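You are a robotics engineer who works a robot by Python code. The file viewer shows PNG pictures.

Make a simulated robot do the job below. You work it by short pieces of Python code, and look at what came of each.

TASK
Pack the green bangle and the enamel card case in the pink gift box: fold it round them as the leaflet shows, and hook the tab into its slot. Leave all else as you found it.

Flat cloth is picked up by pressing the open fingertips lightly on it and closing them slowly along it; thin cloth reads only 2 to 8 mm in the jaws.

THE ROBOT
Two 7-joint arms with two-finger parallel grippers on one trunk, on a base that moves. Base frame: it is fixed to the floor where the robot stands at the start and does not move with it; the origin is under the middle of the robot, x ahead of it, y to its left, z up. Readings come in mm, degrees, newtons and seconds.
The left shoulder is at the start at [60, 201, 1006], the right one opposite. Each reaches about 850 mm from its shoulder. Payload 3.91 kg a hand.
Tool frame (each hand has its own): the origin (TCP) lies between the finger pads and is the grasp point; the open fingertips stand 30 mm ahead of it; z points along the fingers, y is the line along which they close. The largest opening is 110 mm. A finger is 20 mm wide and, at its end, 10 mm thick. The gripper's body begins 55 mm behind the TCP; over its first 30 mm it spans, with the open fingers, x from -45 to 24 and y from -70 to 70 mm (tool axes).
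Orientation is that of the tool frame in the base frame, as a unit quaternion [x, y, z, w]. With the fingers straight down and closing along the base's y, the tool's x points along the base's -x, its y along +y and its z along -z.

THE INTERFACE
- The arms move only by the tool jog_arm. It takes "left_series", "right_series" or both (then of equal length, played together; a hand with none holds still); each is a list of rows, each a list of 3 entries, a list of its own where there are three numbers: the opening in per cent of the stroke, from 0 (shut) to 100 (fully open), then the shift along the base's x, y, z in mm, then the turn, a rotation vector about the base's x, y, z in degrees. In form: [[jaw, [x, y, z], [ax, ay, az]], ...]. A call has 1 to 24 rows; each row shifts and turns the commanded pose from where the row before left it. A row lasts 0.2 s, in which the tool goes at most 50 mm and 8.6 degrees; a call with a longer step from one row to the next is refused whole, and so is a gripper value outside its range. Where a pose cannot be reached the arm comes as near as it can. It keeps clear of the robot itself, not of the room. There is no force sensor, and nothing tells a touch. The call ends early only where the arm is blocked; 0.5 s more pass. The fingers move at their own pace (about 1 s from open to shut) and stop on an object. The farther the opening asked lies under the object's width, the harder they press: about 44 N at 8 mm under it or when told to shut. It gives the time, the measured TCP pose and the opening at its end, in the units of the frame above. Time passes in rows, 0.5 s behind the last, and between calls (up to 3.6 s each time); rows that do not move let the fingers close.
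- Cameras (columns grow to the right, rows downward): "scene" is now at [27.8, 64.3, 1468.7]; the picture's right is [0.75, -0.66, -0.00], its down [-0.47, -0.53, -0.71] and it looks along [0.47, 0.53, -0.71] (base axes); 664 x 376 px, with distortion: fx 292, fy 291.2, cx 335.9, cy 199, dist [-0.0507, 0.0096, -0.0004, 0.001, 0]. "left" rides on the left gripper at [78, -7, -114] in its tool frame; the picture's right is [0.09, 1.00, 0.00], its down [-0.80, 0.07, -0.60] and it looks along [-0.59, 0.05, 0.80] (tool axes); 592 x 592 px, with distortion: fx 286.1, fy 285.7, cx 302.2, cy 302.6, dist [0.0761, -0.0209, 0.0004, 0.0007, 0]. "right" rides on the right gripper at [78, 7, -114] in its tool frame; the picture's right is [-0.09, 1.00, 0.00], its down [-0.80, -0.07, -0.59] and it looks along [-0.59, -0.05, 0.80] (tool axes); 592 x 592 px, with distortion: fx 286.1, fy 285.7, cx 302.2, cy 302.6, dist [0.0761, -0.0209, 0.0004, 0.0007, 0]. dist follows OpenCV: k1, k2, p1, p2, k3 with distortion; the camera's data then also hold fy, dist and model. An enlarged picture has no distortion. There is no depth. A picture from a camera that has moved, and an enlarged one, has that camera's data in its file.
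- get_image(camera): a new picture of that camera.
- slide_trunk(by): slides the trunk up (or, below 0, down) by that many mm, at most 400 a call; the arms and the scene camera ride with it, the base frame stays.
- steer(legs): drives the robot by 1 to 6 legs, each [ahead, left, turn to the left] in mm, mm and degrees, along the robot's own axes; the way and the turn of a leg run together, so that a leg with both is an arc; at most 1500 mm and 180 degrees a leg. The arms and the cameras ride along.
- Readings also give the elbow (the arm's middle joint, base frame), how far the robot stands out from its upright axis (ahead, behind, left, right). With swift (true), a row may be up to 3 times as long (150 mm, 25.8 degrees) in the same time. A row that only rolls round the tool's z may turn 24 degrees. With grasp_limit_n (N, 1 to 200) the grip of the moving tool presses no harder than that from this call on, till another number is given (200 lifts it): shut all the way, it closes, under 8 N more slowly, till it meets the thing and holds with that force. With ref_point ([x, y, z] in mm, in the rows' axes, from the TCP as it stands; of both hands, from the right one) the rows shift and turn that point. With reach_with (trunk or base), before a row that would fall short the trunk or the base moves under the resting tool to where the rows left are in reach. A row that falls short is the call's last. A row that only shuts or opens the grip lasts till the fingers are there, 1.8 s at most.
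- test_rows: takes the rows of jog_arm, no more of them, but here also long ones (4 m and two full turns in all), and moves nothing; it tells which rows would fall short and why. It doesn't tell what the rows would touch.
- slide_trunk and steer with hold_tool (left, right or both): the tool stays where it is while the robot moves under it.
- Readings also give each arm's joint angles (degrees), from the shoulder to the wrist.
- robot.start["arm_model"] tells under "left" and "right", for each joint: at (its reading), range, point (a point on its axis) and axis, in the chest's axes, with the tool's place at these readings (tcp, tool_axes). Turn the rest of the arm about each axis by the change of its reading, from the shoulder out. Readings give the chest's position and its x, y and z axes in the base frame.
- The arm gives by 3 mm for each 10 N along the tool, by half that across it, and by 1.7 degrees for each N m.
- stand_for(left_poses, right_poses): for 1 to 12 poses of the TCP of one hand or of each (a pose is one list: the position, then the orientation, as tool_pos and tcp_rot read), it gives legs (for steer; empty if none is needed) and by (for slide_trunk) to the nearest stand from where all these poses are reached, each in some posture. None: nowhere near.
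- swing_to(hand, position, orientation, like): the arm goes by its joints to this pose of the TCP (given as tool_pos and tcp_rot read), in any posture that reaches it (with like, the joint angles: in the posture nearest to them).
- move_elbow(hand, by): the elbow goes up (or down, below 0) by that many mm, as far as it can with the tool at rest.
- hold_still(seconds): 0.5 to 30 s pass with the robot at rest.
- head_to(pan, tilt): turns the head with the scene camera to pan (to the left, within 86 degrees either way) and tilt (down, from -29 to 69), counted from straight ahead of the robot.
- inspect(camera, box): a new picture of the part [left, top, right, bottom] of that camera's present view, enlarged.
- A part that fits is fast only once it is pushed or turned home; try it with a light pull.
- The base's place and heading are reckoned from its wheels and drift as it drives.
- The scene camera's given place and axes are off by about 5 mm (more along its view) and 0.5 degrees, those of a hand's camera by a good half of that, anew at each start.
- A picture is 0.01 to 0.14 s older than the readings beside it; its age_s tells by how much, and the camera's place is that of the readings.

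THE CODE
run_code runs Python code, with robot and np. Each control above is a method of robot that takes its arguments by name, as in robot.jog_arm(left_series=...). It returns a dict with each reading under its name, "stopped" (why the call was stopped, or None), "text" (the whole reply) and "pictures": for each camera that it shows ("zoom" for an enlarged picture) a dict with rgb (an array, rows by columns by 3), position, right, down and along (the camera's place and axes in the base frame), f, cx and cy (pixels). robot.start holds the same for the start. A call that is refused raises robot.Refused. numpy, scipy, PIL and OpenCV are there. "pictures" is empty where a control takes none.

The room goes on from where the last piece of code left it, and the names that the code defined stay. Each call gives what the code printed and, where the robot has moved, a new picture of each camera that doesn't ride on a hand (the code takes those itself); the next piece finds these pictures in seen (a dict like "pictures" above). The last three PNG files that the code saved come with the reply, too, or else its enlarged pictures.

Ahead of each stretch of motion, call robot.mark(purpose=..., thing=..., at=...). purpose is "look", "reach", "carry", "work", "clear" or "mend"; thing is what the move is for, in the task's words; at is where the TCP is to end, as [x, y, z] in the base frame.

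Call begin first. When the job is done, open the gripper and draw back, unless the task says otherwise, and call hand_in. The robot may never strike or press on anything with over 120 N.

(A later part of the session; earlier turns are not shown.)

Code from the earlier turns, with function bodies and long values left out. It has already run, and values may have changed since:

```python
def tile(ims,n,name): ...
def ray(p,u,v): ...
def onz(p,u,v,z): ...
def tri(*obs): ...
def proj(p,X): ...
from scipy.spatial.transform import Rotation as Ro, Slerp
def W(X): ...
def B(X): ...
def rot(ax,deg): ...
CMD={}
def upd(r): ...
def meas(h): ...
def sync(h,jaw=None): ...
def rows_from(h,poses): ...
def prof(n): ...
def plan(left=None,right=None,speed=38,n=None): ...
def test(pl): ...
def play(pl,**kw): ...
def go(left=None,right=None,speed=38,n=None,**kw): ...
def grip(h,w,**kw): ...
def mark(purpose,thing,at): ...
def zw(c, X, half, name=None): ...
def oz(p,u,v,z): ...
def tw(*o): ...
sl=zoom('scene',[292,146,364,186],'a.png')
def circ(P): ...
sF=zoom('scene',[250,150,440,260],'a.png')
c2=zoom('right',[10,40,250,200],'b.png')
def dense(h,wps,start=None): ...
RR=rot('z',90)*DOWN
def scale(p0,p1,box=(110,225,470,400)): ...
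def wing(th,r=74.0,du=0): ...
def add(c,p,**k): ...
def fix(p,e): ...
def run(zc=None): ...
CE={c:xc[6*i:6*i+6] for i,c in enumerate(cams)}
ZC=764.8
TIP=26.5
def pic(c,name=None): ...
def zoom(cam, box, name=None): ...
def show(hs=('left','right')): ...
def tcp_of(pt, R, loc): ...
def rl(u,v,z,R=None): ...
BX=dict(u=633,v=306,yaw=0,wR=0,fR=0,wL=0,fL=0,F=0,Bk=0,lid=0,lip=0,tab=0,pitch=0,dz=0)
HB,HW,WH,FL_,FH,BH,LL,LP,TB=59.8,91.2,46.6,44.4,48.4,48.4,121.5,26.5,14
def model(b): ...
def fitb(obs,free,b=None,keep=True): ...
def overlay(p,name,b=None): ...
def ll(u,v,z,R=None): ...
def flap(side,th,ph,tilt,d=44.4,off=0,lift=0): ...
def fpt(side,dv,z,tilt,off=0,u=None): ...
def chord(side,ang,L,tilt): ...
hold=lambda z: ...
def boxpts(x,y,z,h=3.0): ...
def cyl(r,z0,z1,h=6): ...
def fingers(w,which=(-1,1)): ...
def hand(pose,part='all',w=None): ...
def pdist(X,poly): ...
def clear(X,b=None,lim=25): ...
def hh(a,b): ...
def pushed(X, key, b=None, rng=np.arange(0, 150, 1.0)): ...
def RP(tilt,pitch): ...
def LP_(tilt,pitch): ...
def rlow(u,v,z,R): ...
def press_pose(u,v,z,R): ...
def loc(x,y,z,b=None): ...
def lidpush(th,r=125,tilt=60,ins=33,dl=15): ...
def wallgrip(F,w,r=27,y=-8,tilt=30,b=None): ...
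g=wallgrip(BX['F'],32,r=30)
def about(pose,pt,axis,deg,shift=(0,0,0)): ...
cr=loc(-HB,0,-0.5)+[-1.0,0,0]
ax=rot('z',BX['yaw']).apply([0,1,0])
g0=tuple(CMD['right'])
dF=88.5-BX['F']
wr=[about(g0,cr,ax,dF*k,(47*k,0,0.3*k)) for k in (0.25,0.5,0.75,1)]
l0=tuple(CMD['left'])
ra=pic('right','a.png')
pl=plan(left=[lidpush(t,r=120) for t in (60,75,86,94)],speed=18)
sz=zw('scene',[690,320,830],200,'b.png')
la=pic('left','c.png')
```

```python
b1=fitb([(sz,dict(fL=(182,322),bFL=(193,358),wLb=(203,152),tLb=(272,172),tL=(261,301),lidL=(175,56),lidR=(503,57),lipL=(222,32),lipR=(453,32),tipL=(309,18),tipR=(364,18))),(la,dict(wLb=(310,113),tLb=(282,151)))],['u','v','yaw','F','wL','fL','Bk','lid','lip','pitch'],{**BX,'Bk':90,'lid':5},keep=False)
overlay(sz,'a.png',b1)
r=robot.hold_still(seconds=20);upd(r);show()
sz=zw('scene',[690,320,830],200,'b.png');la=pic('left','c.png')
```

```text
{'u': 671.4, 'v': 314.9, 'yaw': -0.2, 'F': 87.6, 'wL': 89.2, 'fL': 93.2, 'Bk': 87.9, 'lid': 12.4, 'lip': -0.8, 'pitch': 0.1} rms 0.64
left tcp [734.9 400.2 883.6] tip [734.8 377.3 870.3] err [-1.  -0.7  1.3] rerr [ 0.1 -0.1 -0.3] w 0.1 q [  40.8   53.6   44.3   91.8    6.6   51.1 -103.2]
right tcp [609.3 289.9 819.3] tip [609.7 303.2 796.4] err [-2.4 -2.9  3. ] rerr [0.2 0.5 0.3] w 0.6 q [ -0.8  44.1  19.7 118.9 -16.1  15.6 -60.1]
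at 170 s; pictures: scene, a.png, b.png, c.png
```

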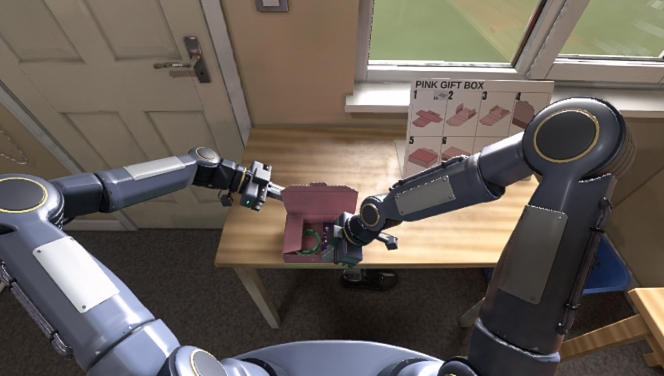

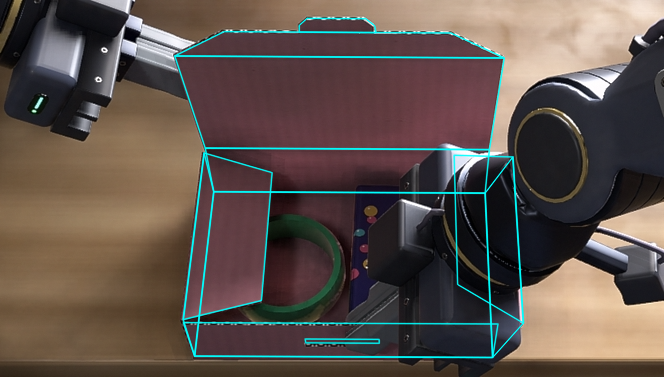

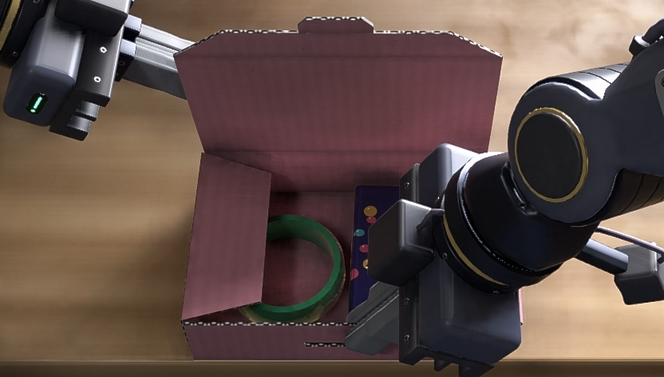

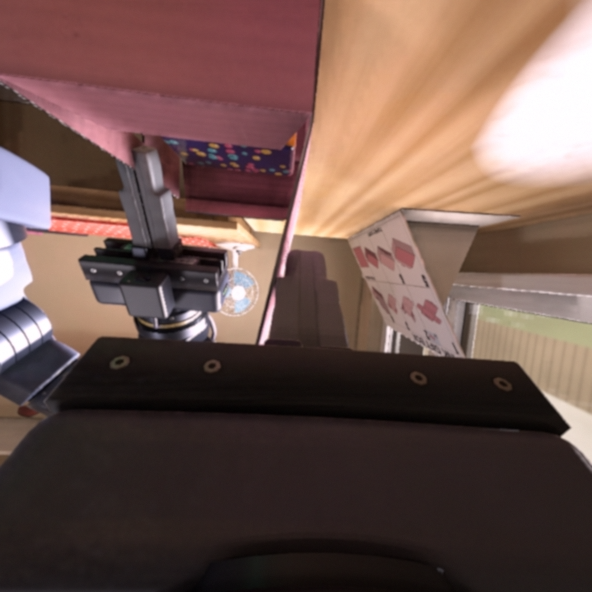

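```python
BX.update(b1);BX['pitch']=0
def lipframe(b):
    P=model(b);H=(P['lidL']+P['lidR'])/2;a=np.radians(b['Bk']+b['lid']+b['lip']);Q=rot('z',b['yaw'])
    return H,Q.apply([np.cos(a),0,np.sin(a)]),Q.apply([0,1,0]),Q.apply([-np.sin(a),0,np.cos(a)])
def lipgrip(b,w,y=48,s=19,psi=15,back=0,dn=-0.7):
    H,S,Y,N=lipframe(b);p=np.radians(psi);z=-(np.cos(p)*Y+np.sin(p)*S);x=-np.cos(p)*S+np.sin(p)*Y
    R=Ro.from_matrix(np.array([x,np.cross(z,x),z]).T)
    return (H+y*Y+s*S+dn*N-z*(TIP+back)+[1.0,1.0,-1.2],R,w)
b2={**BX,'Bk':78,'lid':8,'lip':0}
c=CMD['left']
pl=plan(left=[(c[0]+[22,4,0],c[1],0),(c[0]+[30,45,12],c[1],0),(lipgrip(b2,36,back=62)[0]+[3,0,-30],lipgrip(b2,36,psi=22)[1],36),lipgrip(b2,36,back=58)],speed=22)
print([clear(hand(a),b2,lim=8) for a in pl['left']]);test(pl)
mark('reach','lid of the pink gift box',pl['left'][-1][0])
play(pl,grasp_limit_n=200)
sz=zw('scene',[700,330,850],200,'b.png');la=pic('left','c.png')
```

```text
[{'lid': 0.0}, {'lid': 0.0}, {'lid': 7.6}, {}, {}, {}, {}, {}, {}]
every row is in reach
left tcp [754.1 444.5 973.4] tip [753.4 419.  966.5] err [-0.8 -0.7  0.5] rerr [ 0.2  0.1 -0.1] w 36.2 q [  46.5   53.    51.1   81.6   16.8   68.9 -100.6]
at 173 s; pictures: scene, b.png, c.png
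```

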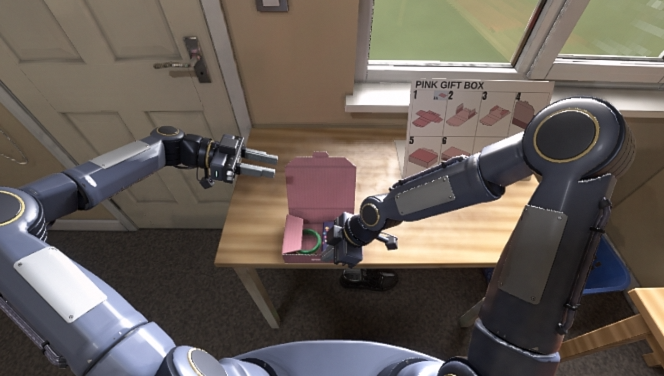

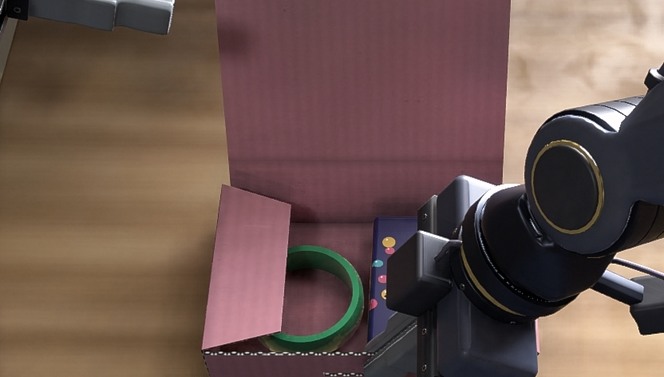

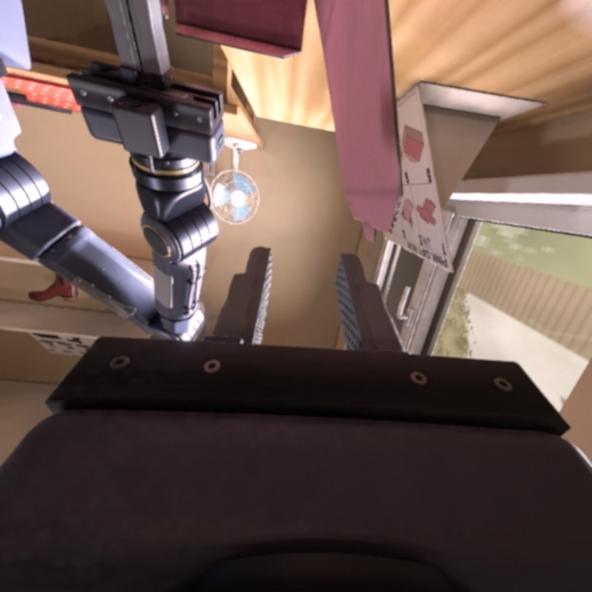

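```python
sz=zw('scene',[740,315,880],170,'a.png');lz=zoom('left',[300,110,450,260],'b.png')
```

```text
at 173 s; pictures: a.png, b.png
```

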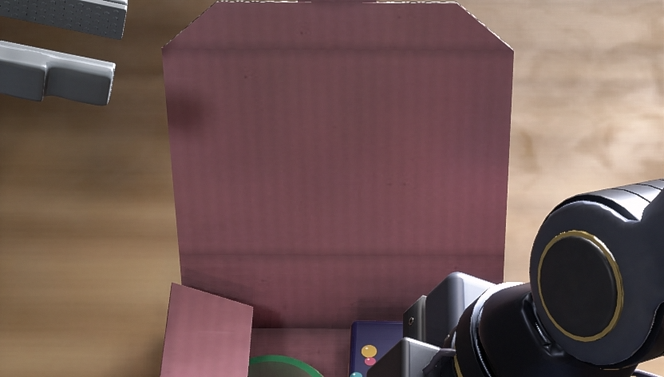

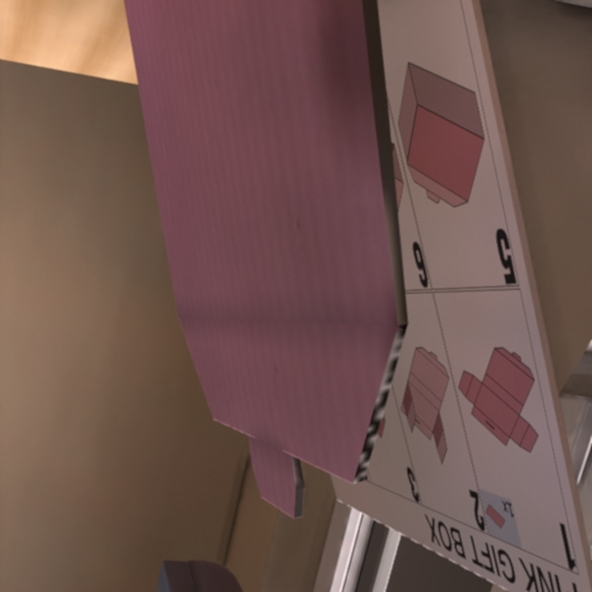

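```python
b1=fitb([(sz,dict(lidL=(162,50),lidR=(513,51),lipL=(217,3),lipR=(458,4),wLb=(172,283),tLb=(253,305))),(lz,dict(lidL=(398,324),lipL=(354,481),lipR=(213,419),lidR=(180,318),tipL=(294,516),tipR=(262,497),tabL=(293,456)))],['u','v','yaw','Bk','lid','lip','tab'],{**BX,'Bk':70,'lid':3})
print(lipframe(BX),model(BX)['lidL'],tw((sz,162,50),(lz,398,324)),tw((sz,217,3),(lz,354,481)))
def st(Bk,lid,lip=0,**k): return {**BX,'Bk':Bk,'lid':lid,'lip':lip,**k}
seq=[st(80,10),st(86,22),st(89,45),st(90,68),st(90,88)]
pl=plan(left=[lipgrip(BX,36,back=50),lipgrip(BX,36)]+[lipgrip(b,0) for b in seq],speed=40);test(pl)
print([clear(hand(lipgrip(b,1)),b,lim=20) for b in seq],[hh(lipgrip(b,0),CMD['right']) for b in seq],[clear(hand(CMD['right']),b,lim=15) for b in seq])
```

```text
{'u': 675.6, 'v': 315.0, 'yaw': 0.1, 'Bk': 68.9, 'lid': 0.0, 'lip': 0.1, 'tab': 0.6} rms 1.40
(array([796.4, 315.2, 923.4]), array([0.4, 0. , 0.9]), array([-0.,  1.,  0.]), array([-0.9, -0. ,  0.4])) [796.3 406.4 923.4] (array([797.5, 405.3, 924.7]), [0.2, 0.2]) (array([806.9, 375.4, 948.9]), [0.1, 0.1])
every row is in reach
[{'lid': 8.2, 'lip': 0.8}, {'lid': 7.9, 'lip': 0.8}, {'lid': 7.8, 'lip': 0.1}, {'lid': 8.0, 'lip': 0.5}, {'wL': 19.3, 'fL': 19.3, 'F': 8.3, 'lid': 8.3, 'lip': 0.0, 'table': 12.0}] [116.8, 98.5, 66.1, 67.7, 50.1] [{'F': 0.0}, {'F': 0.0}, {'F': 0.0, 'lid': 0.0, 'lip': 0.3, 'tab': 9.3}, {'F': 0.0, 'lid': 0.0, 'lip': 0.0, 'tab': 9.7}, {'F': 0.0, 'lid': 0.0, 'lip': 0.0, 'tab': 9.7}]
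at 173 s; pictures: scene
```

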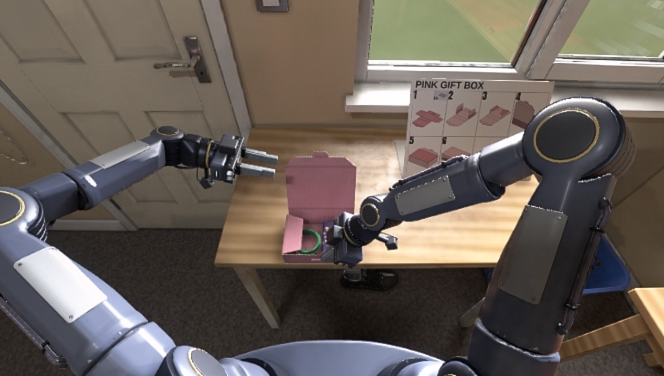

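```python
BX['u']=673.0;fitb([(sz,dict(lidL=(162,50),lidR=(513,51))),(lz,dict(lidL=(398,324),lipL=(354,481),lipR=(213,419),lidR=(180,318)))],['Bk','lid','v'])
def lidgrip(b,w,back=0,s=-18): return lipgrip({**b,'lip':0},w,y=60,s=s,psi=6,back=back)
seq=[st(80,8),st(84,22),st(84,45),st(80,68),st(74,87)]
pl=plan(left=[lidgrip(BX,36,back=42),lidgrip(BX,36)]+[lidgrip(b,0) for b in seq],speed=40);test(pl)
print([clear(hand(lidgrip(b,1)),b,lim=20) for b in seq],[clear(hand(CMD['right']),b,lim=25) for b in seq[:3]])
pl=plan(left=[lidgrip(BX,36,back=46),lidgrip(BX,36)],speed=22)
print([clear(hand(a),lim=10) for a in pl['left']])
```

```text
{'Bk': 67.7, 'lid': 0.8, 'v': 315.2} rms 1.92
every row is in reach
[{'lid': 0.8, 'lip': 5.0}, {'lid': 0.8, 'lip': 5.2}, {'lid': 0.2, 'lip': 5.3}, {'lid': 0.3, 'lip': 5.2}, {'wL': 16.2, 'fL': 16.2, 'lid': 0.4, 'lip': 5.1, 'table': 10.0}] [{'base': 23.6, 'fR': 18.4, 'F': 0.3, 'table': 25.0}, {'base': 23.6, 'fR': 18.4, 'F': 0.3, 'table': 25.0}, {'base': 23.6, 'fR': 18.4, 'F': 0.3, 'lid': 0.2, 'lip': 0.2, 'tab': 19.3, 'table': 25.0}]
[{}, {}, {}, {}, {}, {}, {}, {}, {}]
at 173 s; pictures: scene
```

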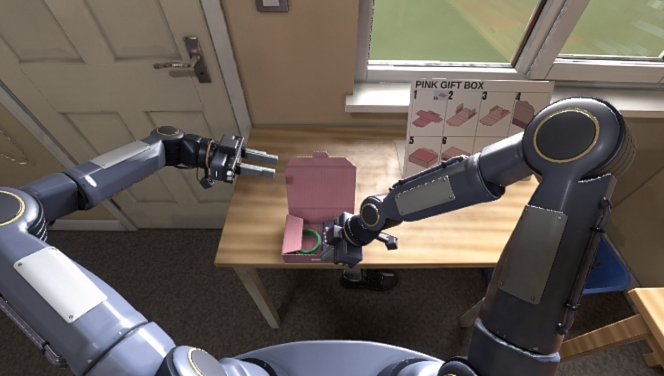

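```python
F_=lambda p,c:fix(p,CE[c])
a=F_(sF,'scene');l_=F_(sl,'scene')
for n,p,uv in [('fL',a,(146.5,356.5)),('fR',a,(382,357)),('bFL',a,(151.5,301)),('bFR',a,(379,302)),('bBL',a,(165,183)),('bBR',a,(372,183.5)),('kL',a,(169.5,138.5)),('kR',a,(369,139.5)),('lidL',a,(177,42)),('lidL',l_,(70,153)),('lidR',l_,(573,153)),('lipL',l_,(160,102)),('lipR',l_,(490,102)),('tipL',l_,(283,75)),('tipR',l_,(366,76))]: print(n,oz(p,*uv,ZC))
q=F_(c2,'right')
for uv in [(326,192),(559,165),(338,228),(565,202),(0,59),(459,0),(56,378),(591,322),(58,385)]: print(uv,oz(q,*uv,ZC))
```

```text
fL [634.7 393.6 764.8]
fR [634.3 212.2 764.8]
bFL [683.7 394.1 764.8]
bFR [683.  211.9 764.8]
bBL [802.1 392.8 764.8]
bBR [802.  211.8 764.8]
kL [852.6 392.8 764.8]
kR [851.9 212.2 764.8]
lidL [975.6 395.  764.8]
lidL [975.2 394.5 764.8]
lidR [976.  212.6 764.8]
lipL [1001.7  363.4  764.8]
lipR [1002.3  242.1  764.8]
tipL [1016.3  318.6  764.8]
tipR [1015.9  287.8  764.8]
(326, 192) [656.5 280.3 764.8]
(559, 165) [656.7 324.5 764.8]
(338, 228) [662.1 280.4 764.8]
(565, 202) [662.2 324.4 764.8]
(0, 59) [633.5 231.6 764.8]
(459, 0) [633.8 312.7 764.8]
(56, 378) [681.7 210.7 764.8]
(591, 322) [682.  325.5 764.8]
(58, 385) [683.  210.3 764.8]
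at 173 s; pictures: none, as the robot has not moved
```

```python
BH,LL,HB,LP,FH=49.7,123.3,60.1,26.4,48.2
fitb([(sz,dict(lidL=(162,50),lidR=(513,51),lipL=(217,3),lipR=(458,4),wLb=(172,283),tLb=(253,305))),(lz,dict(lidL=(398,324),lipL=(354,481),lipR=(213,419),lidR=(180,318),tipL=(294,516),tipR=(262,497),tabL=(293,456)))],['u','v','yaw','Bk','lid'],{**BX,'lip':0,'tab':0})
mark('reach','lid of the pink gift box',lidgrip(BX,36)[0])
go(left=[lidgrip(BX,36,back=46),lidgrip(BX,36)],speed=22)
la=pic('left','a.png');lz=zoom('left',[230,170,380,320],'b.png')
```

```text
{'u': 671.1, 'v': 315.6, 'yaw': -0.4, 'Bk': 65.5, 'lid': 3.2} rms 0.48
left tcp [791.3 400.7 912.6] tip [789.9 374.4 910. ] err [-2.1 -1.4  3.4] rerr [ 0.   0.2 -0.3] w 36.2 q [ 39.   68.2  46.3  71.2  20.8  70.  -91.1]
at 175 s; pictures: scene, a.png, b.png
```

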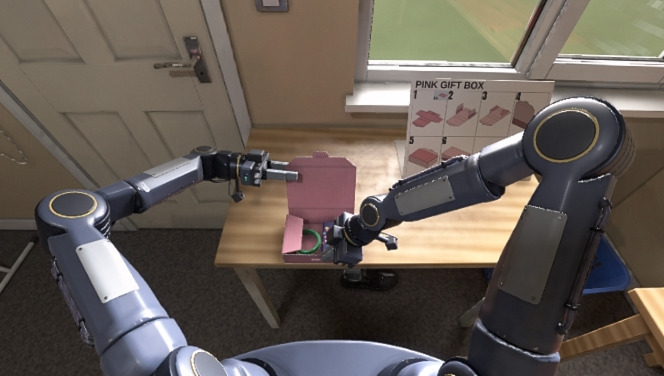

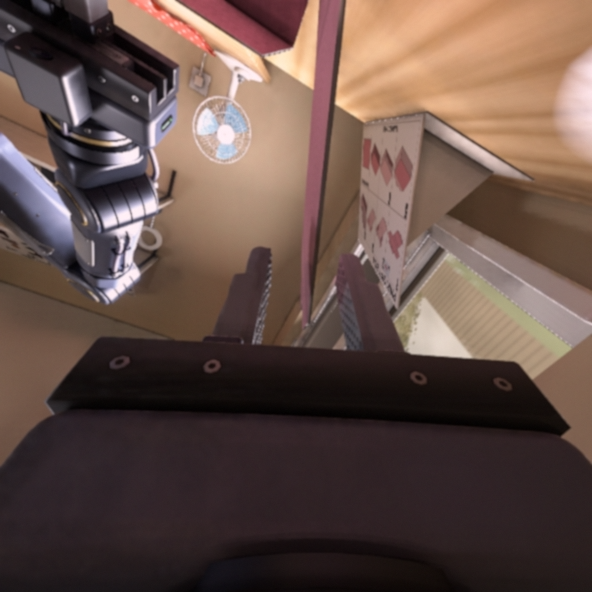

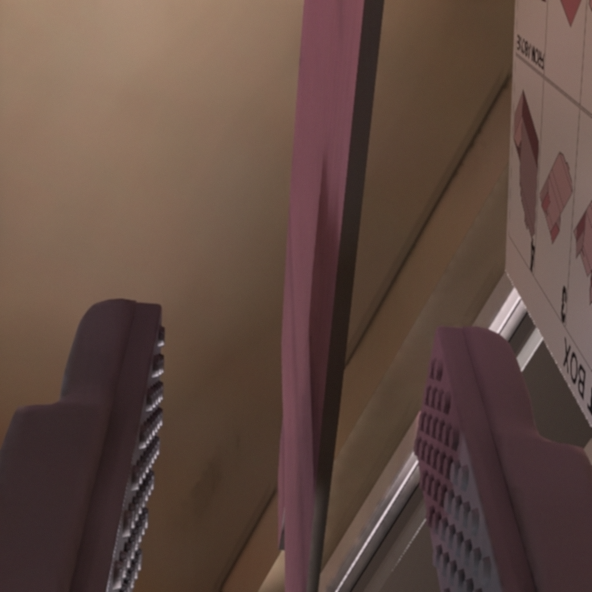

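```python
grip('left',0,grasp_limit_n=200)
def lidT(b):
    H,S,Y,N=lipframe({**b,'lip':0});return H,Ro.from_matrix(np.array([S,Y,N]).T)
H0,Q0=lidT(BX);pm,Rm=meas('left');GP=Q0.inv().apply(pm-H0);GR=Q0.inv()*CMD['left'][1];print(GP)
LE=np.array([-1.3,-1.2,1.6])
def lidpose(b,w=0):
    H,Q=lidT(b);return (H+Q.apply(GP)-LE,Q*GR,w)
mark('work','lid of the pink gift box',lidpose(st(89.5,72))[0])
go(left=[lidpose(st(73,9)),lidpose(st(80,15)),lidpose(st(86,21))],speed=28)
sz=zw('scene',[690,320,850],200,'a.png');la=pic('left','b.png')
```

```text
left tcp [791.4 400.7 912.5] tip [790.1 374.4 909.9] err [-2.  -1.4  3.3] rerr [ 0.   0.2 -0.3] w 0.9 q [ 39.1  68.2  46.3  71.4  20.9  69.8 -91.2]
[-13.7  86.    1. ]
left tcp [701.8 400.6 918.6] tip [702.4 374.2 915.9] err [-1.8 -2.   1.3] rerr [0.  0.5 0.1] w 0.9 q [  56.9   64.9   58.9   97.9   14.1   53.5 -128.6]
at 178 s; pictures: scene, a.png, b.png
```

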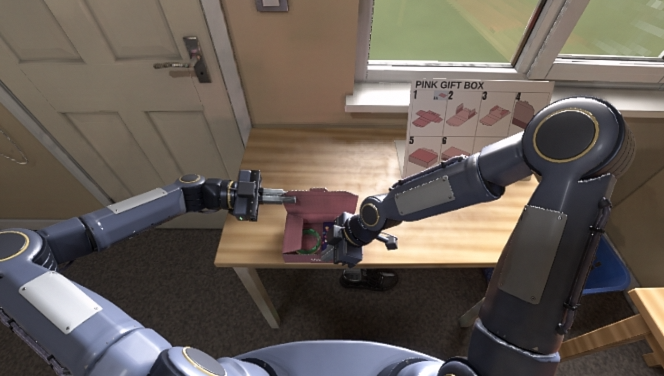

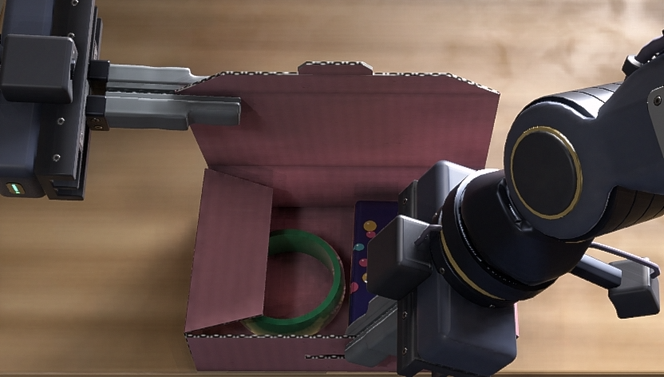

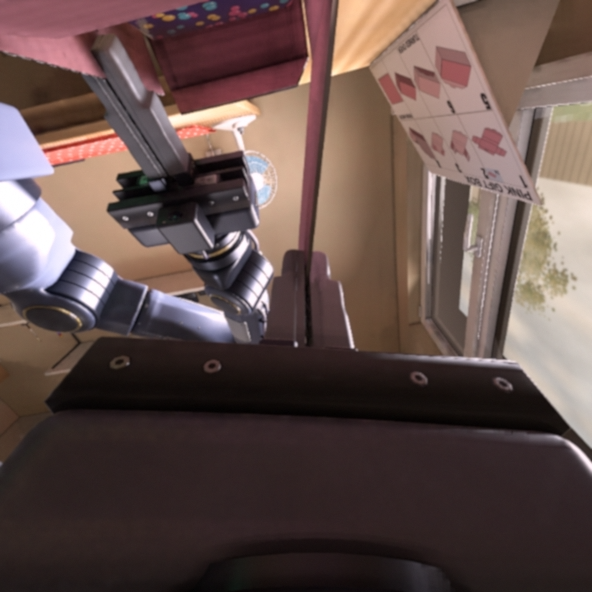

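```python
RT=RP(30,22)
def rtip(u,v,z,R,w=0): return (tcp_of([u,v,z],R,[0,0,TIP])+[2.2,1.0,-0.8],R,w)
c=tuple(CMD['right'])
pr=plan(right=[(c[0]+c[1].apply([0,0,-38])+[-4,0,0],c[1],26),rtip(575,295,862,RP(30,10),26),rtip(555,308,895,RT,0)],speed=28)['right']
pr=[(c[0],c[1],26)]*2+pr
pll=plan(left=[lidpose(st(88.5,36)),lidpose(st(89.5,55)),lidpose(st(89.5,72))],speed=26)['left']
pll=[tuple(CMD['left'])]*(len(pr)-3)+pll; pr+=[pr[-1]]*(len(pll)-len(pr))
pl={'left':pll,'right':pr};print(len(pr));test(pl)
print(clear(hand(pr[-1]),st(89.5,55)),clear(hand(pr[-1]),st(89.5,72)),clear(hand(pll[-1]),st(89.5,72)),[hh(a,b) for a,b in zip(pll,pr)][-5:])
```

```text
19
every row is in reach
{} {} {'wL': 17.7, 'fL': 17.7, 'F': 22.3, 'lid': 0.0, 'lip': 3.9, 'table': 11.3} [93.8, 94.2, 93.9, 94.4, 94.9]
at 178 s; pictures: scene
```

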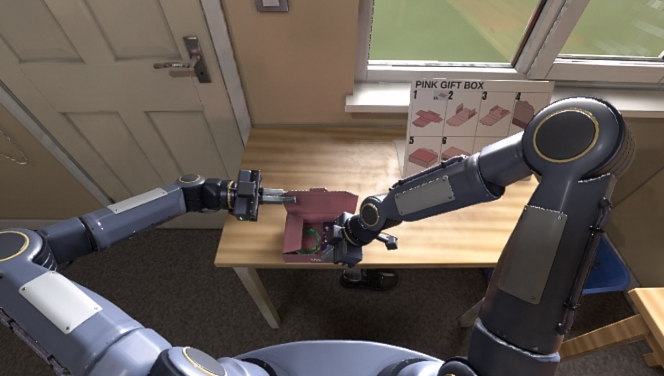

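```python
play(pl,grasp_limit_n=200)
sz=zw('scene',[650,320,820],200,'a.png');ra=pic('right','b.png');la=pic('left','c.png')
```

```text
left tcp [628.5 403.8 849. ] tip [631.  377.4 848.1] err [-0.8  0.6  2.3] rerr [0.1 0.4 0.1] w 0.9 q [  79.6   95.7   74.9  110.5  -29.6   49.9 -160.6]
right tcp [543.9 296.1 916.9] tip [553.8 308.2 895.5] err [-3.4 -0.6  1.4] rerr [-0.4  0.2 -0.1] w 0.0 q [-55.   19.5 -18.9 139.5  -6.4  -1.  -43.4]
at 182 s; pictures: scene, a.png, b.png, c.png
```

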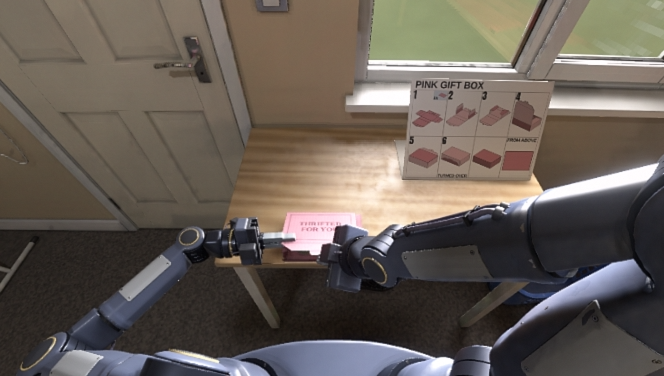

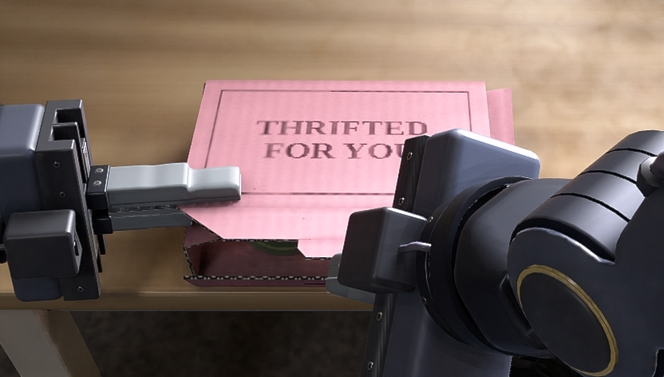

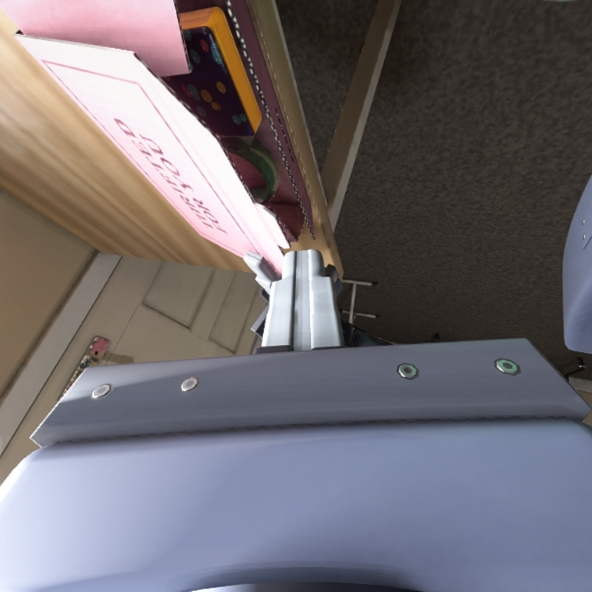

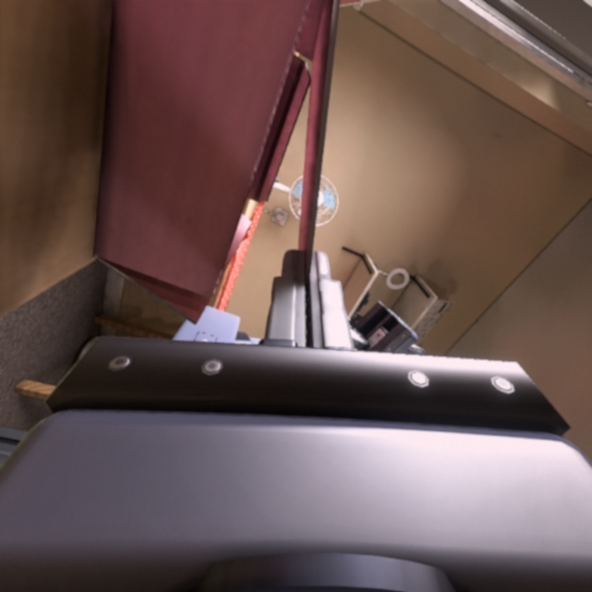

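```python
rz=zoom('right',[200,150,340,290],'a.png');sz2=zw('scene',[600,350,845],75,'b.png')
```

```text
at 182 s; pictures: a.png, b.png
```

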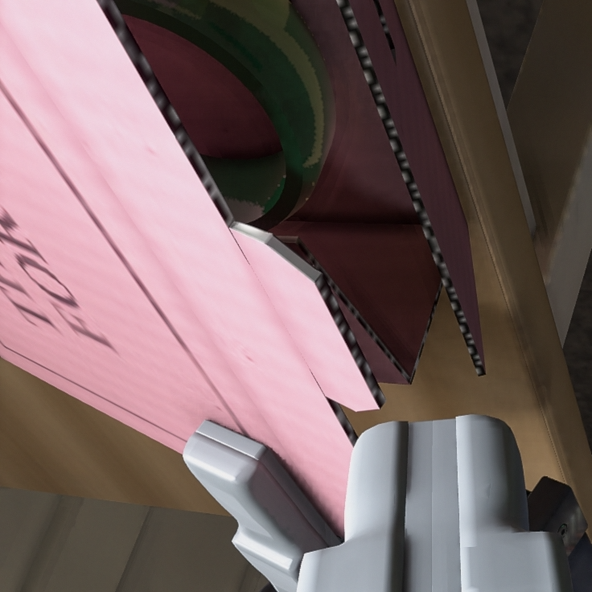

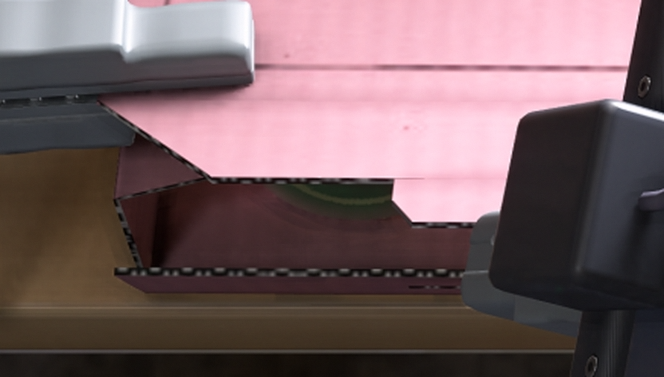

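```python
b1=fitb([(rz,dict(tabR=(232,224),tabL=(316,374),tipR=(319,276),tipL=(381,406),fL=(481,375),wL=(412,382))),(sz2,dict(tabL=(393,180),tipL=(412,225),lipL=(209,180),lidL=(100,101),fL=(115,271),wL=(116,200))),(sz,dict(kL=(206,81),kR=(486,83),wRb=(513,89))),(ra,dict(lidR=(133,53),kR=(17,35)))],['u','v','yaw','Bk','lid','lip','tab','F','wR','wL'],{**BX,'Bk':89,'lid':72,'F':70,'lip':0,'tab':0})
print(tw((rz,316,374),(sz2,393,180)),tw((rz,381,406),(sz2,412,225)));P=model(BX);print(P['tabL'],P['tipL'],P['tabR'],P['lidL'])
overlay(rz,'a.png');overlay(sz,'b.png')
```

```text
{'u': 673.2, 'v': 315.2, 'yaw': -0.4, 'Bk': 90.0, 'lid': 71.0, 'lip': 0.4, 'tab': -1.5, 'F': 68.5, 'wR': 67.8, 'wL': 88.6} rms 0.88
(array([594.7, 336.8, 859.3]), [0.0, 0.0]) (array([578.2, 331.3, 868.4]), [0.5, 0.5])
[591.8 336.3 863. ] [578.6 331.3 867.7] [591.5 295.3 863. ] [617.3 406.8 854.6]
at 182 s; pictures: a.png, b.png
```

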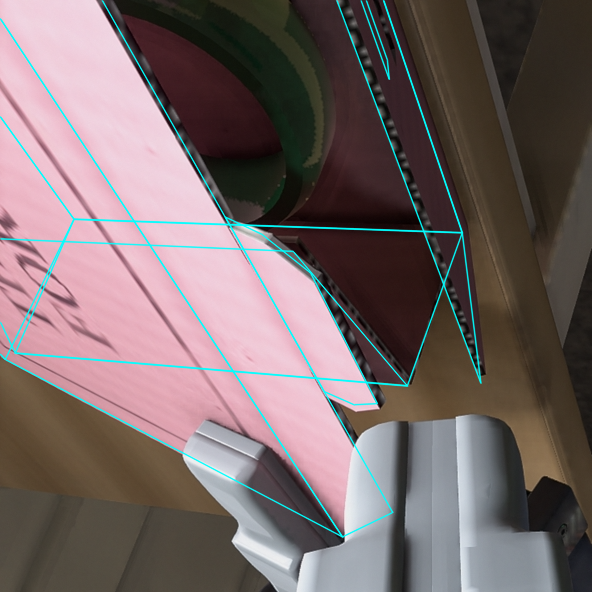

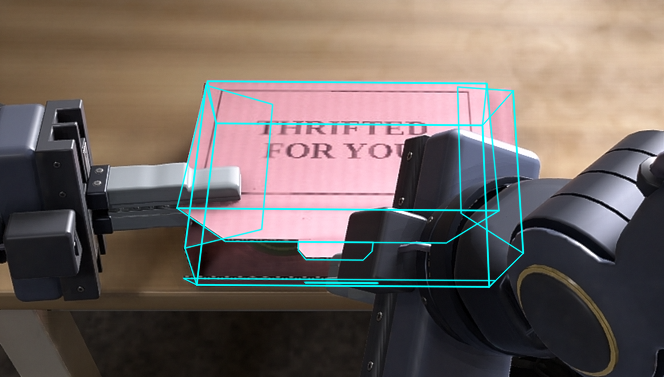

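```python
RT=rot('y',-23)*rot('x',30)*RR
sg=np.sign(RT.apply([0,1,0])[0]);C3=[7,6*sg,TIP-3.5]
TH=np.array([591.7,311,863.0]);RE=np.array([-3.0,-0.8,1.2])
def tabpush(ph,d=13.6,g=4.75,R=None,a0=161.3,H=None):
    a=np.radians(a0+ph);R=R or RT;t=np.array([np.cos(a),0,np.sin(a)]);n=np.array([np.sin(a),0,-np.cos(a)])
    return (tcp_of((TH if H is None else H)+d*t+g*n,R,C3)-RE,R,0)
for ph in (-20,0,40,80,132): 
    w=tabpush(ph,13.6 if ph<100 else 11.5);w=(w[0]+RE,w[1],0);print(ph,w[0],pushed(hand(w,'f'),'tab',rng=np.arange(-30,170,2.)),clear(hand(w),lim=12))
mark('work','tab of the pink gift box',tabpush(132,11.5)[0])
go(right=[tabpush(-40),tabpush(-10),tabpush(20),tabpush(50),tabpush(80)],speed=9)
rz=zoom('right',[220,170,380,330],'a.png');sz2=zw('scene',[600,335,845],75,'b.png');ra=pic('right','c.png')
```

```text
-20 [569.4 305.6 894.4] (2.0, [578.0, 310.0, 868.0]) {'lip': 9.7, 'tab': 0.2}
0 [565.7 305.6 891.1] (10.0, [578.0, 310.0, 866.0]) {'lip': 8.6, 'tab': 0.2}
40 [562.6 305.6 881.7] (44.0, [583.0, 310.0, 860.0]) {'lip': 9.4, 'tab': 0.1}
80 [566.3 305.6 872.6] (90.0, [586.0, 310.0, 851.0]) {'lip': 9.5, 'tab': 0.0}
132 [577.2 305.6 869.8] (168.0, [591.0, 310.0, 863.0]) {'lip': 0.6, 'tab': 0.0}
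right tcp [565.3 304.6 872.3] tip [574.1 317.9 851.1] err [-4.  -1.8  0.9] rerr [ 0.1  0.6 -0.2] w 0.0 q [-36.2  30.2  -6.  136.7 -16.2  -9.8 -51.6]
at 185 s; pictures: scene, a.png, b.png, c.png
```

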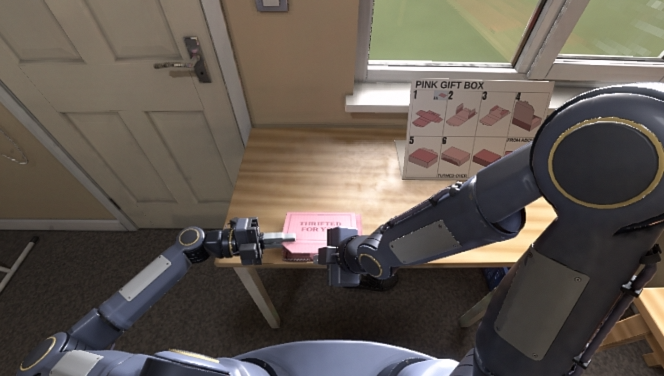

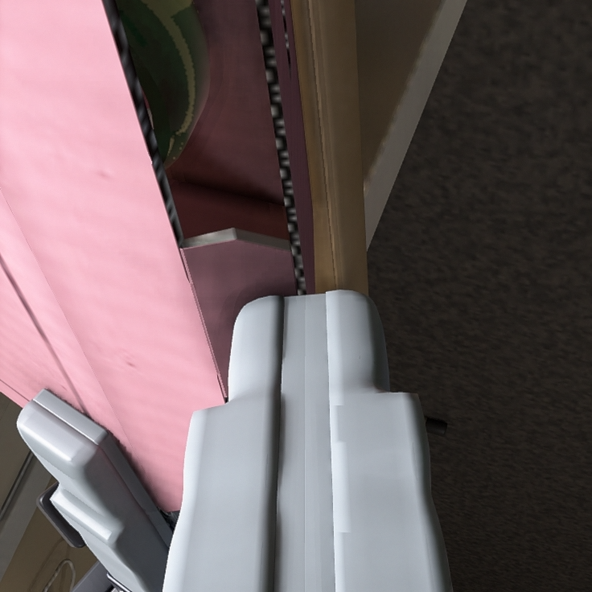

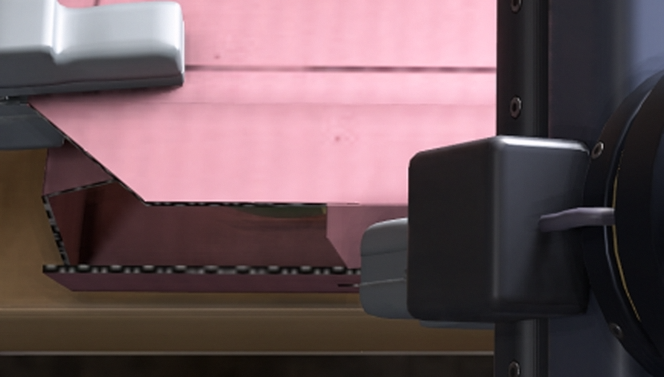

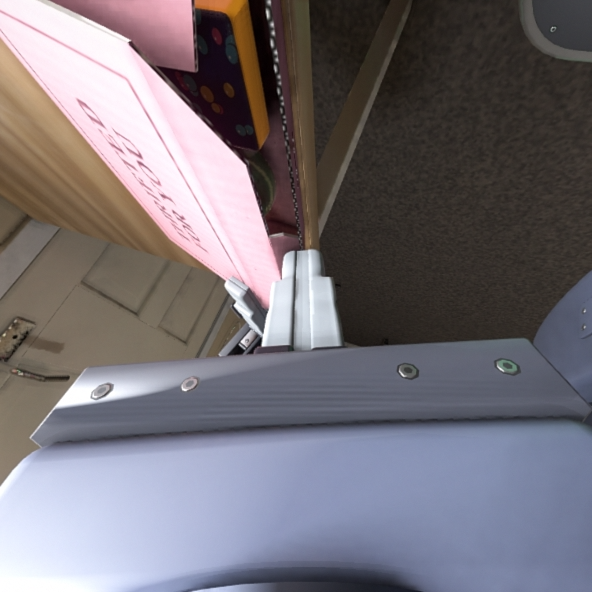

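```python
b1=fitb([(rz,dict(tabR=(182,244),tmR=(234,234),tipR=(290,245),lipR=(152,160))),(sz2,dict(tabL=(327,204),tmL=(329,240),tipL=(349,267),lipL=(146,204),lidL=(33,103))),(ra,dict(lidR=(129,41)))],['Bk','lid','lip','tab'],{**BX,'lip':10,'tab':50},keep=False)
P=model(b1);print(P['tabR'],P['tipR'],P['lidR']);overlay(rz,'a.png',b1)
pm,Rm=meas('right');print('C',pm+Rm.apply(C3),clear(hand((pm,Rm,0),'f'),b1))
```

```text
{'Bk': 95.5, 'lid': 64.3, 'lip': 12.8, 'tab': 65.5} rms 3.32
[586.4 295.3 860.1] [579.1 300.5 848.2] [612.1 224.5 856.7]
C [579.8 310.  853. ] {'lip': 5.0, 'tab': 0.0}
at 185 s; pictures: a.png
```

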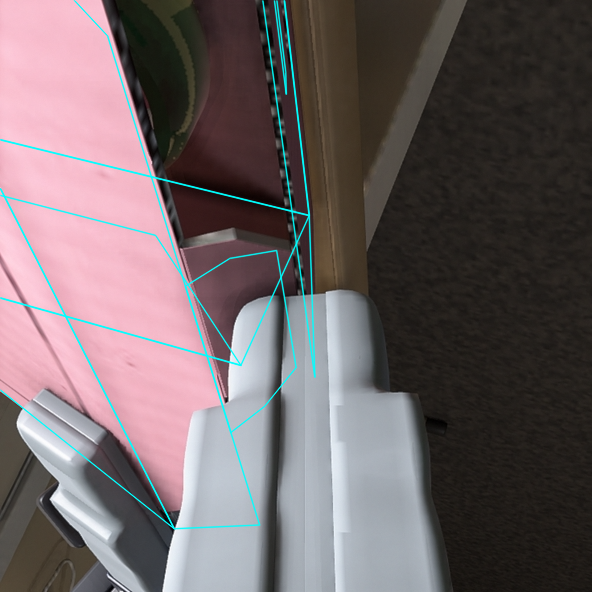

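```python
b1=fitb([(rz,dict(tabR=(182,244),tmR=(234,234),tipR=(290,245))),(sz2,dict(tabL=(327,204),tmL=(329,240),tipL=(349,267),lipL=(146,204),lidL=(33,103))),(ra,dict(lidR=(129,41),lipR=(243,160)))],['u','v','lid','lip','tab'],{**BX,'lip':10,'tab':50},keep=False)
P=model(b1);print(P['tabR'],P['tipR'],P['lidR']);overlay(rz,'a.png',b1)
print(clear(hand((pm,Rm,0),'f'),b1))
```

```text
{'u': 674.1, 'v': 314.9, 'lid': 72.0, 'lip': 15.0, 'tab': 30.8} rms 0.76
[590.5 295.  854.1] [578.1 300.2 847.6] [616.4 224.1 852.7]
{'lip': 6.4, 'tab': 0.1}
at 185 s; pictures: a.png
```

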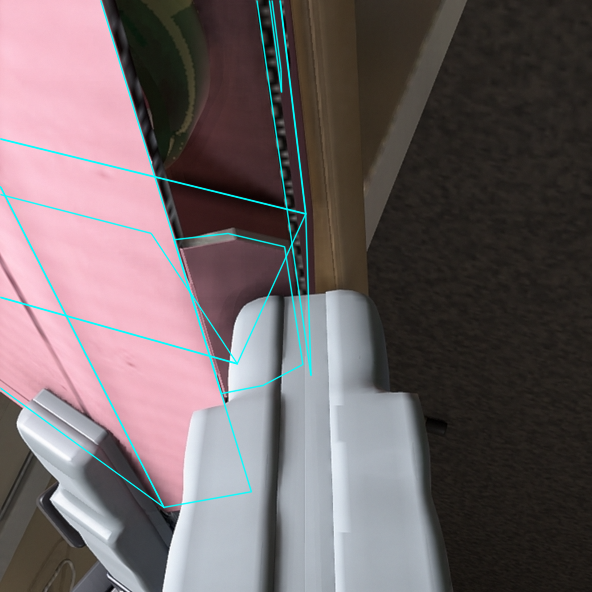

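```python
RE=np.array([-3.7,-1.5,1.0])
def cpos(u,z,pitch=23):
    R=rot('y',-pitch)*rot('x',30)*RR;return (tcp_of([u,310.5,z],R,C3)-RE,R,0)
go(right=[cpos(579.4,847),cpos(584.2,844.5,25),cpos(589.5,845.5,27)],n=6)
rz=zoom('right',[220,170,380,330],'a.png');sz2=zw('scene',[600,335,845],75,'b.png');ra=pic('right','c.png')
```

```text
right tcp [571.9 304.9 862.8] tip [582.1 318.3 842.3] err [-5.3 -1.6  0.2] rerr [0.  0.5 0.2] w 0.0 q [-40.1  33.7 -11.  137.7 -14.6 -17.3 -54.6]
at 188 s; pictures: scene, a.png, b.png, c.png
```

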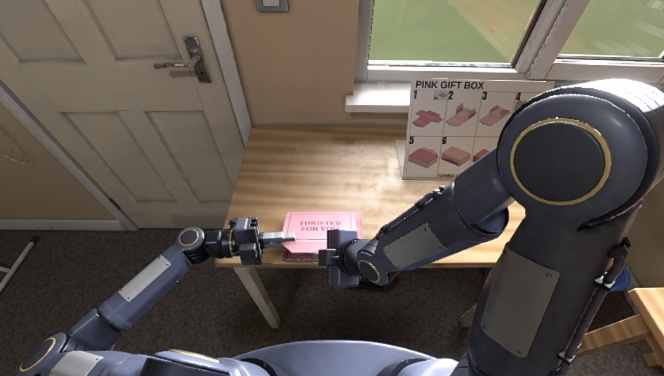

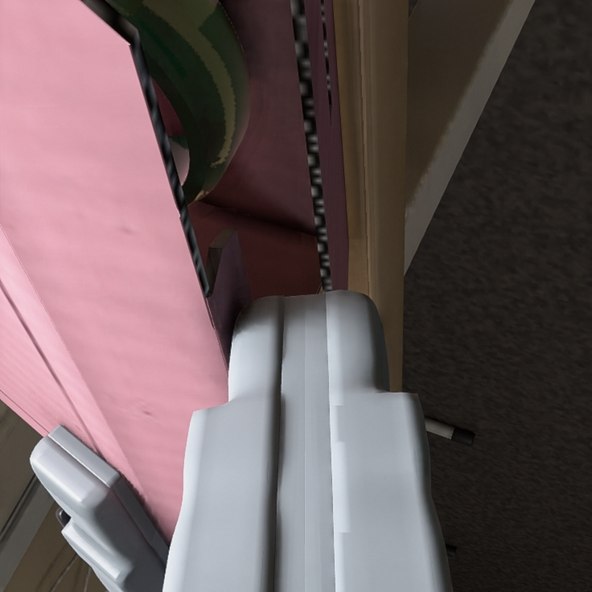

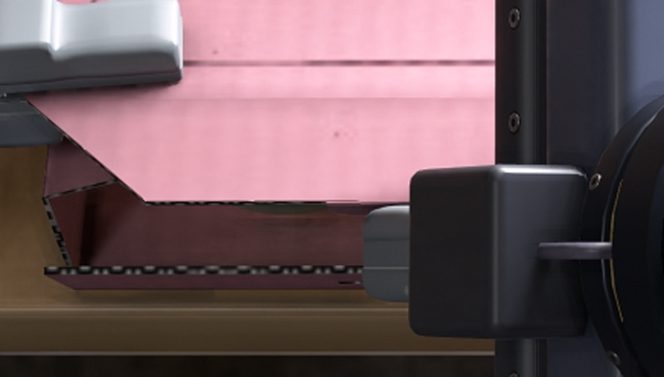

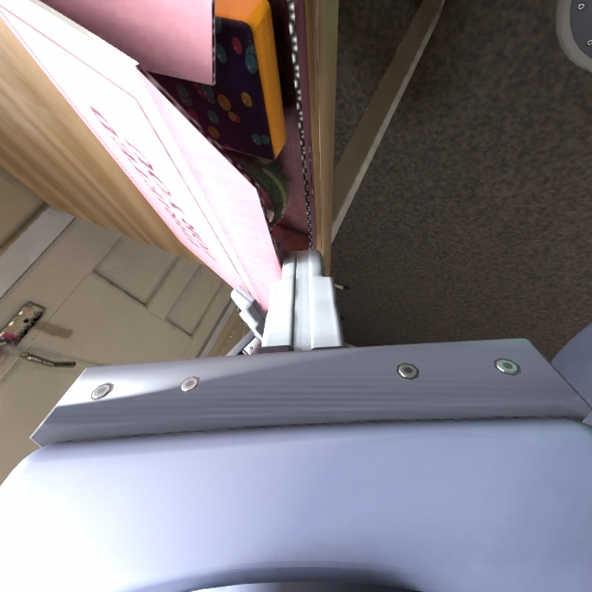

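```python
b1=fitb([(rz,dict(tabR=(207,295),tmR=(214,249),tipR=(229,231),lipR=(133,42))),(sz2,dict(lipL=(146,203),lidL=(28,98))),(ra,dict(lidR=(136,66)))],['u','v','lid','lip','tab'],{**BX,'lip':15,'tab':100},keep=False)
P=model(b1);print(P['tabR'],P['tipR'],P['lidR']);overlay(rz,'a.png',b1)
pm,Rm=meas('right');print('C',pm+Rm.apply(C3),clear(hand((pm,Rm,0),'f'),b1))
```

```text
{'u': 674.4, 'v': 315.7, 'lid': 70.8, 'lip': 26.8, 'tab': 97.3} rms 0.40
[591.8 295.8 851.6] [595.4 300.9 838.1] [617.4 224.9 855.1]
C [587.7 310.5 844.5] {'lip': 2.8, 'tab': 1.0}
at 188 s; pictures: a.png
```

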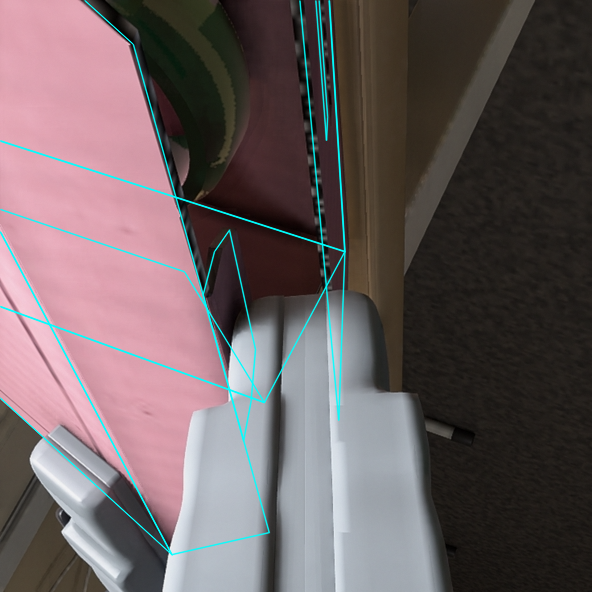

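```python
RE=np.array([-4.8,-1.5,0.5])
BX0=dict(BX);BX.update(u=674.3,v=315.5)
def lidpose(b,w=0):
    H,Q=lidT(b);return (H+Q.apply(GP)-LE,Q*GR,w)
pm,Rm=meas('left');H,Q=lidT(st(90,70.8));GP=Q.inv().apply(pm-H);GR=Q.inv()*CMD['left'][1];LE=pm-CMD['left'][0];print(GP,LE)
def tabc(b,ab,d=9.5,pitch=25):
    P=model(b);Hh=(P['tabL']+P['tabR'])/2;a=np.radians(ab)
    return cpos(Hh[0]+d*np.cos(a)+4.75*np.sin(a),Hh[2]+d*np.sin(a)-4.75*np.cos(a),pitch)
ks=[0.15,0.35,0.55,0.75,0.9,1.0]
bs=[st(90-9*k,70.8-6.8*k,27-3*k) for k in ks]
mark('work','tab of the pink gift box',tabc(bs[-1],289)[0])
play({'left':[lidpose(b) for b in bs],'right':[tabc(b,285+4*k,8.3+1.7*k,27-2*k) for b,k in zip(bs,ks)]})
rz=zoom('right',[220,170,380,330],'a.png');sz2=zw('scene',[620,335,880],75,'b.png');ra=pic('right','c.png')
```

```text
[-12.8  85.8   2.5] [ 0.6 -1.5  1.8]
left tcp [649.6 403.6 874. ] tip [652.  377.2 872.4] err [-0.7  0.6  0.5] rerr [0.  0.4 0.7] w 0.9 q [  74.7   88.7   75.5  108.9  -22.6   47.8 -145.6]
right tcp [599.8 305.7 898. ] tip [609.2 318.8 877. ] err [-3.7 -0.9  1.2] rerr [-0.3  0.6  0.1] w 0.0 q [-31.4  27.3  -2.3 131.  -19.2  -2.5 -51.8]
at 189 s; pictures: scene, a.png, b.png, c.png
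```

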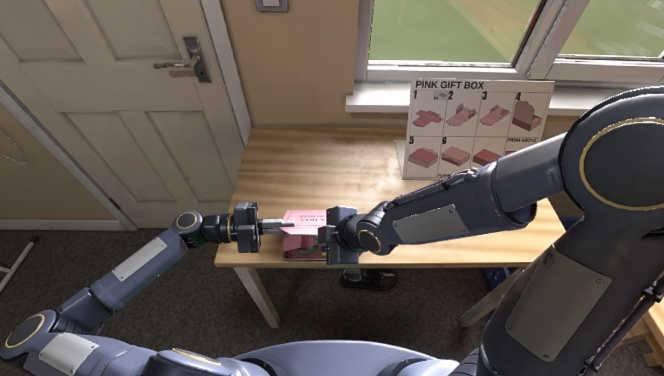

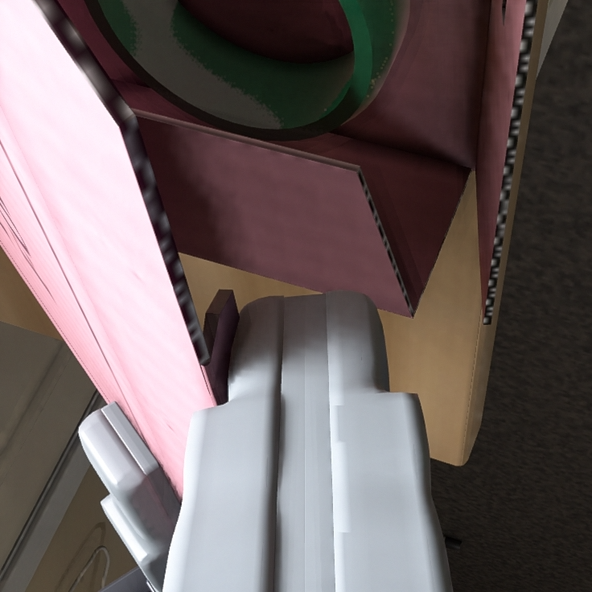

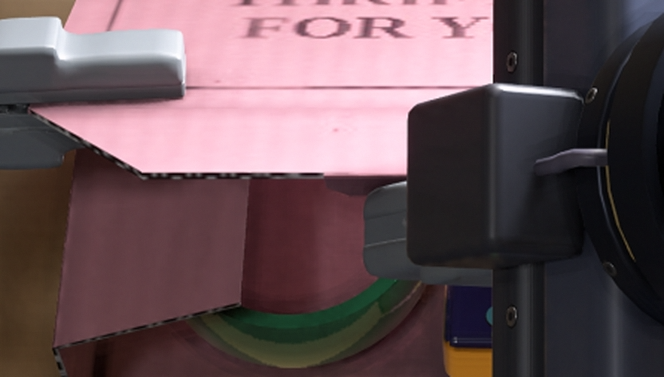

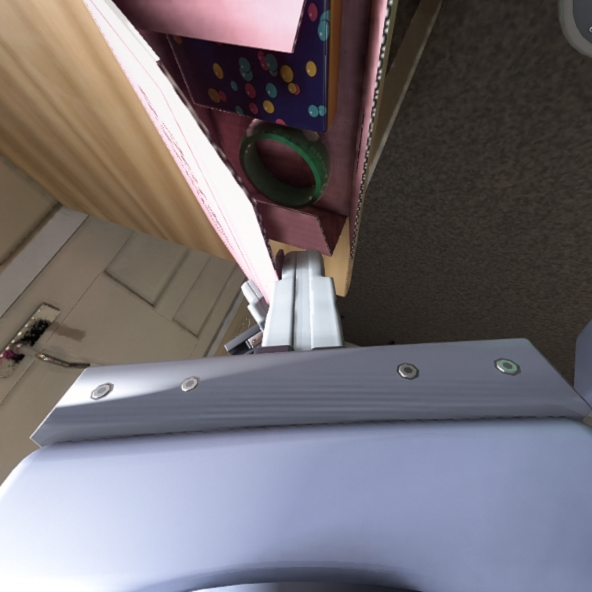

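```python
b1=fitb([(rz,dict(tabR=(206,362),tmR=(210,312),tipR=(226,290),lipR=(127,122),fL=(488,324),wL=(413,316),bFL=(471,168))),(sz2,dict(lipL=(145,175),lidL=(30,107),tabL=(324,176),tipL=(343,194),wL=(55,346))),(ra,dict(lidR=(158,62)))],['u','v','yaw','Bk','lid','lip','tab','F'],{**BX,'Bk':81,'lid':64,'lip':25,'tab':120},keep=False)
P=model(b1);print(P['tabR'],P['tipR'],P['lidR']);overlay(rz,'a.png',b1)
pm,Rm=meas('right');print('C',pm+Rm.apply(C3),clear(hand((pm,Rm,0),'f'),b1))
```

```text
{'u': 675.6, 'v': 315.6, 'yaw': -0.6, 'Bk': 85.4, 'lid': 59.2, 'lip': 12.9, 'tab': 128.2, 'F': 67.4} rms 0.65
[614.6 295.8 895.9] [618.4 300.8 882.4] [638.2 224.8 885.8]
C [614.9 311.1 879.1] {'lid': 20.8, 'lip': 0.4, 'tab': 0.0}
at 189 s; pictures: a.png
```

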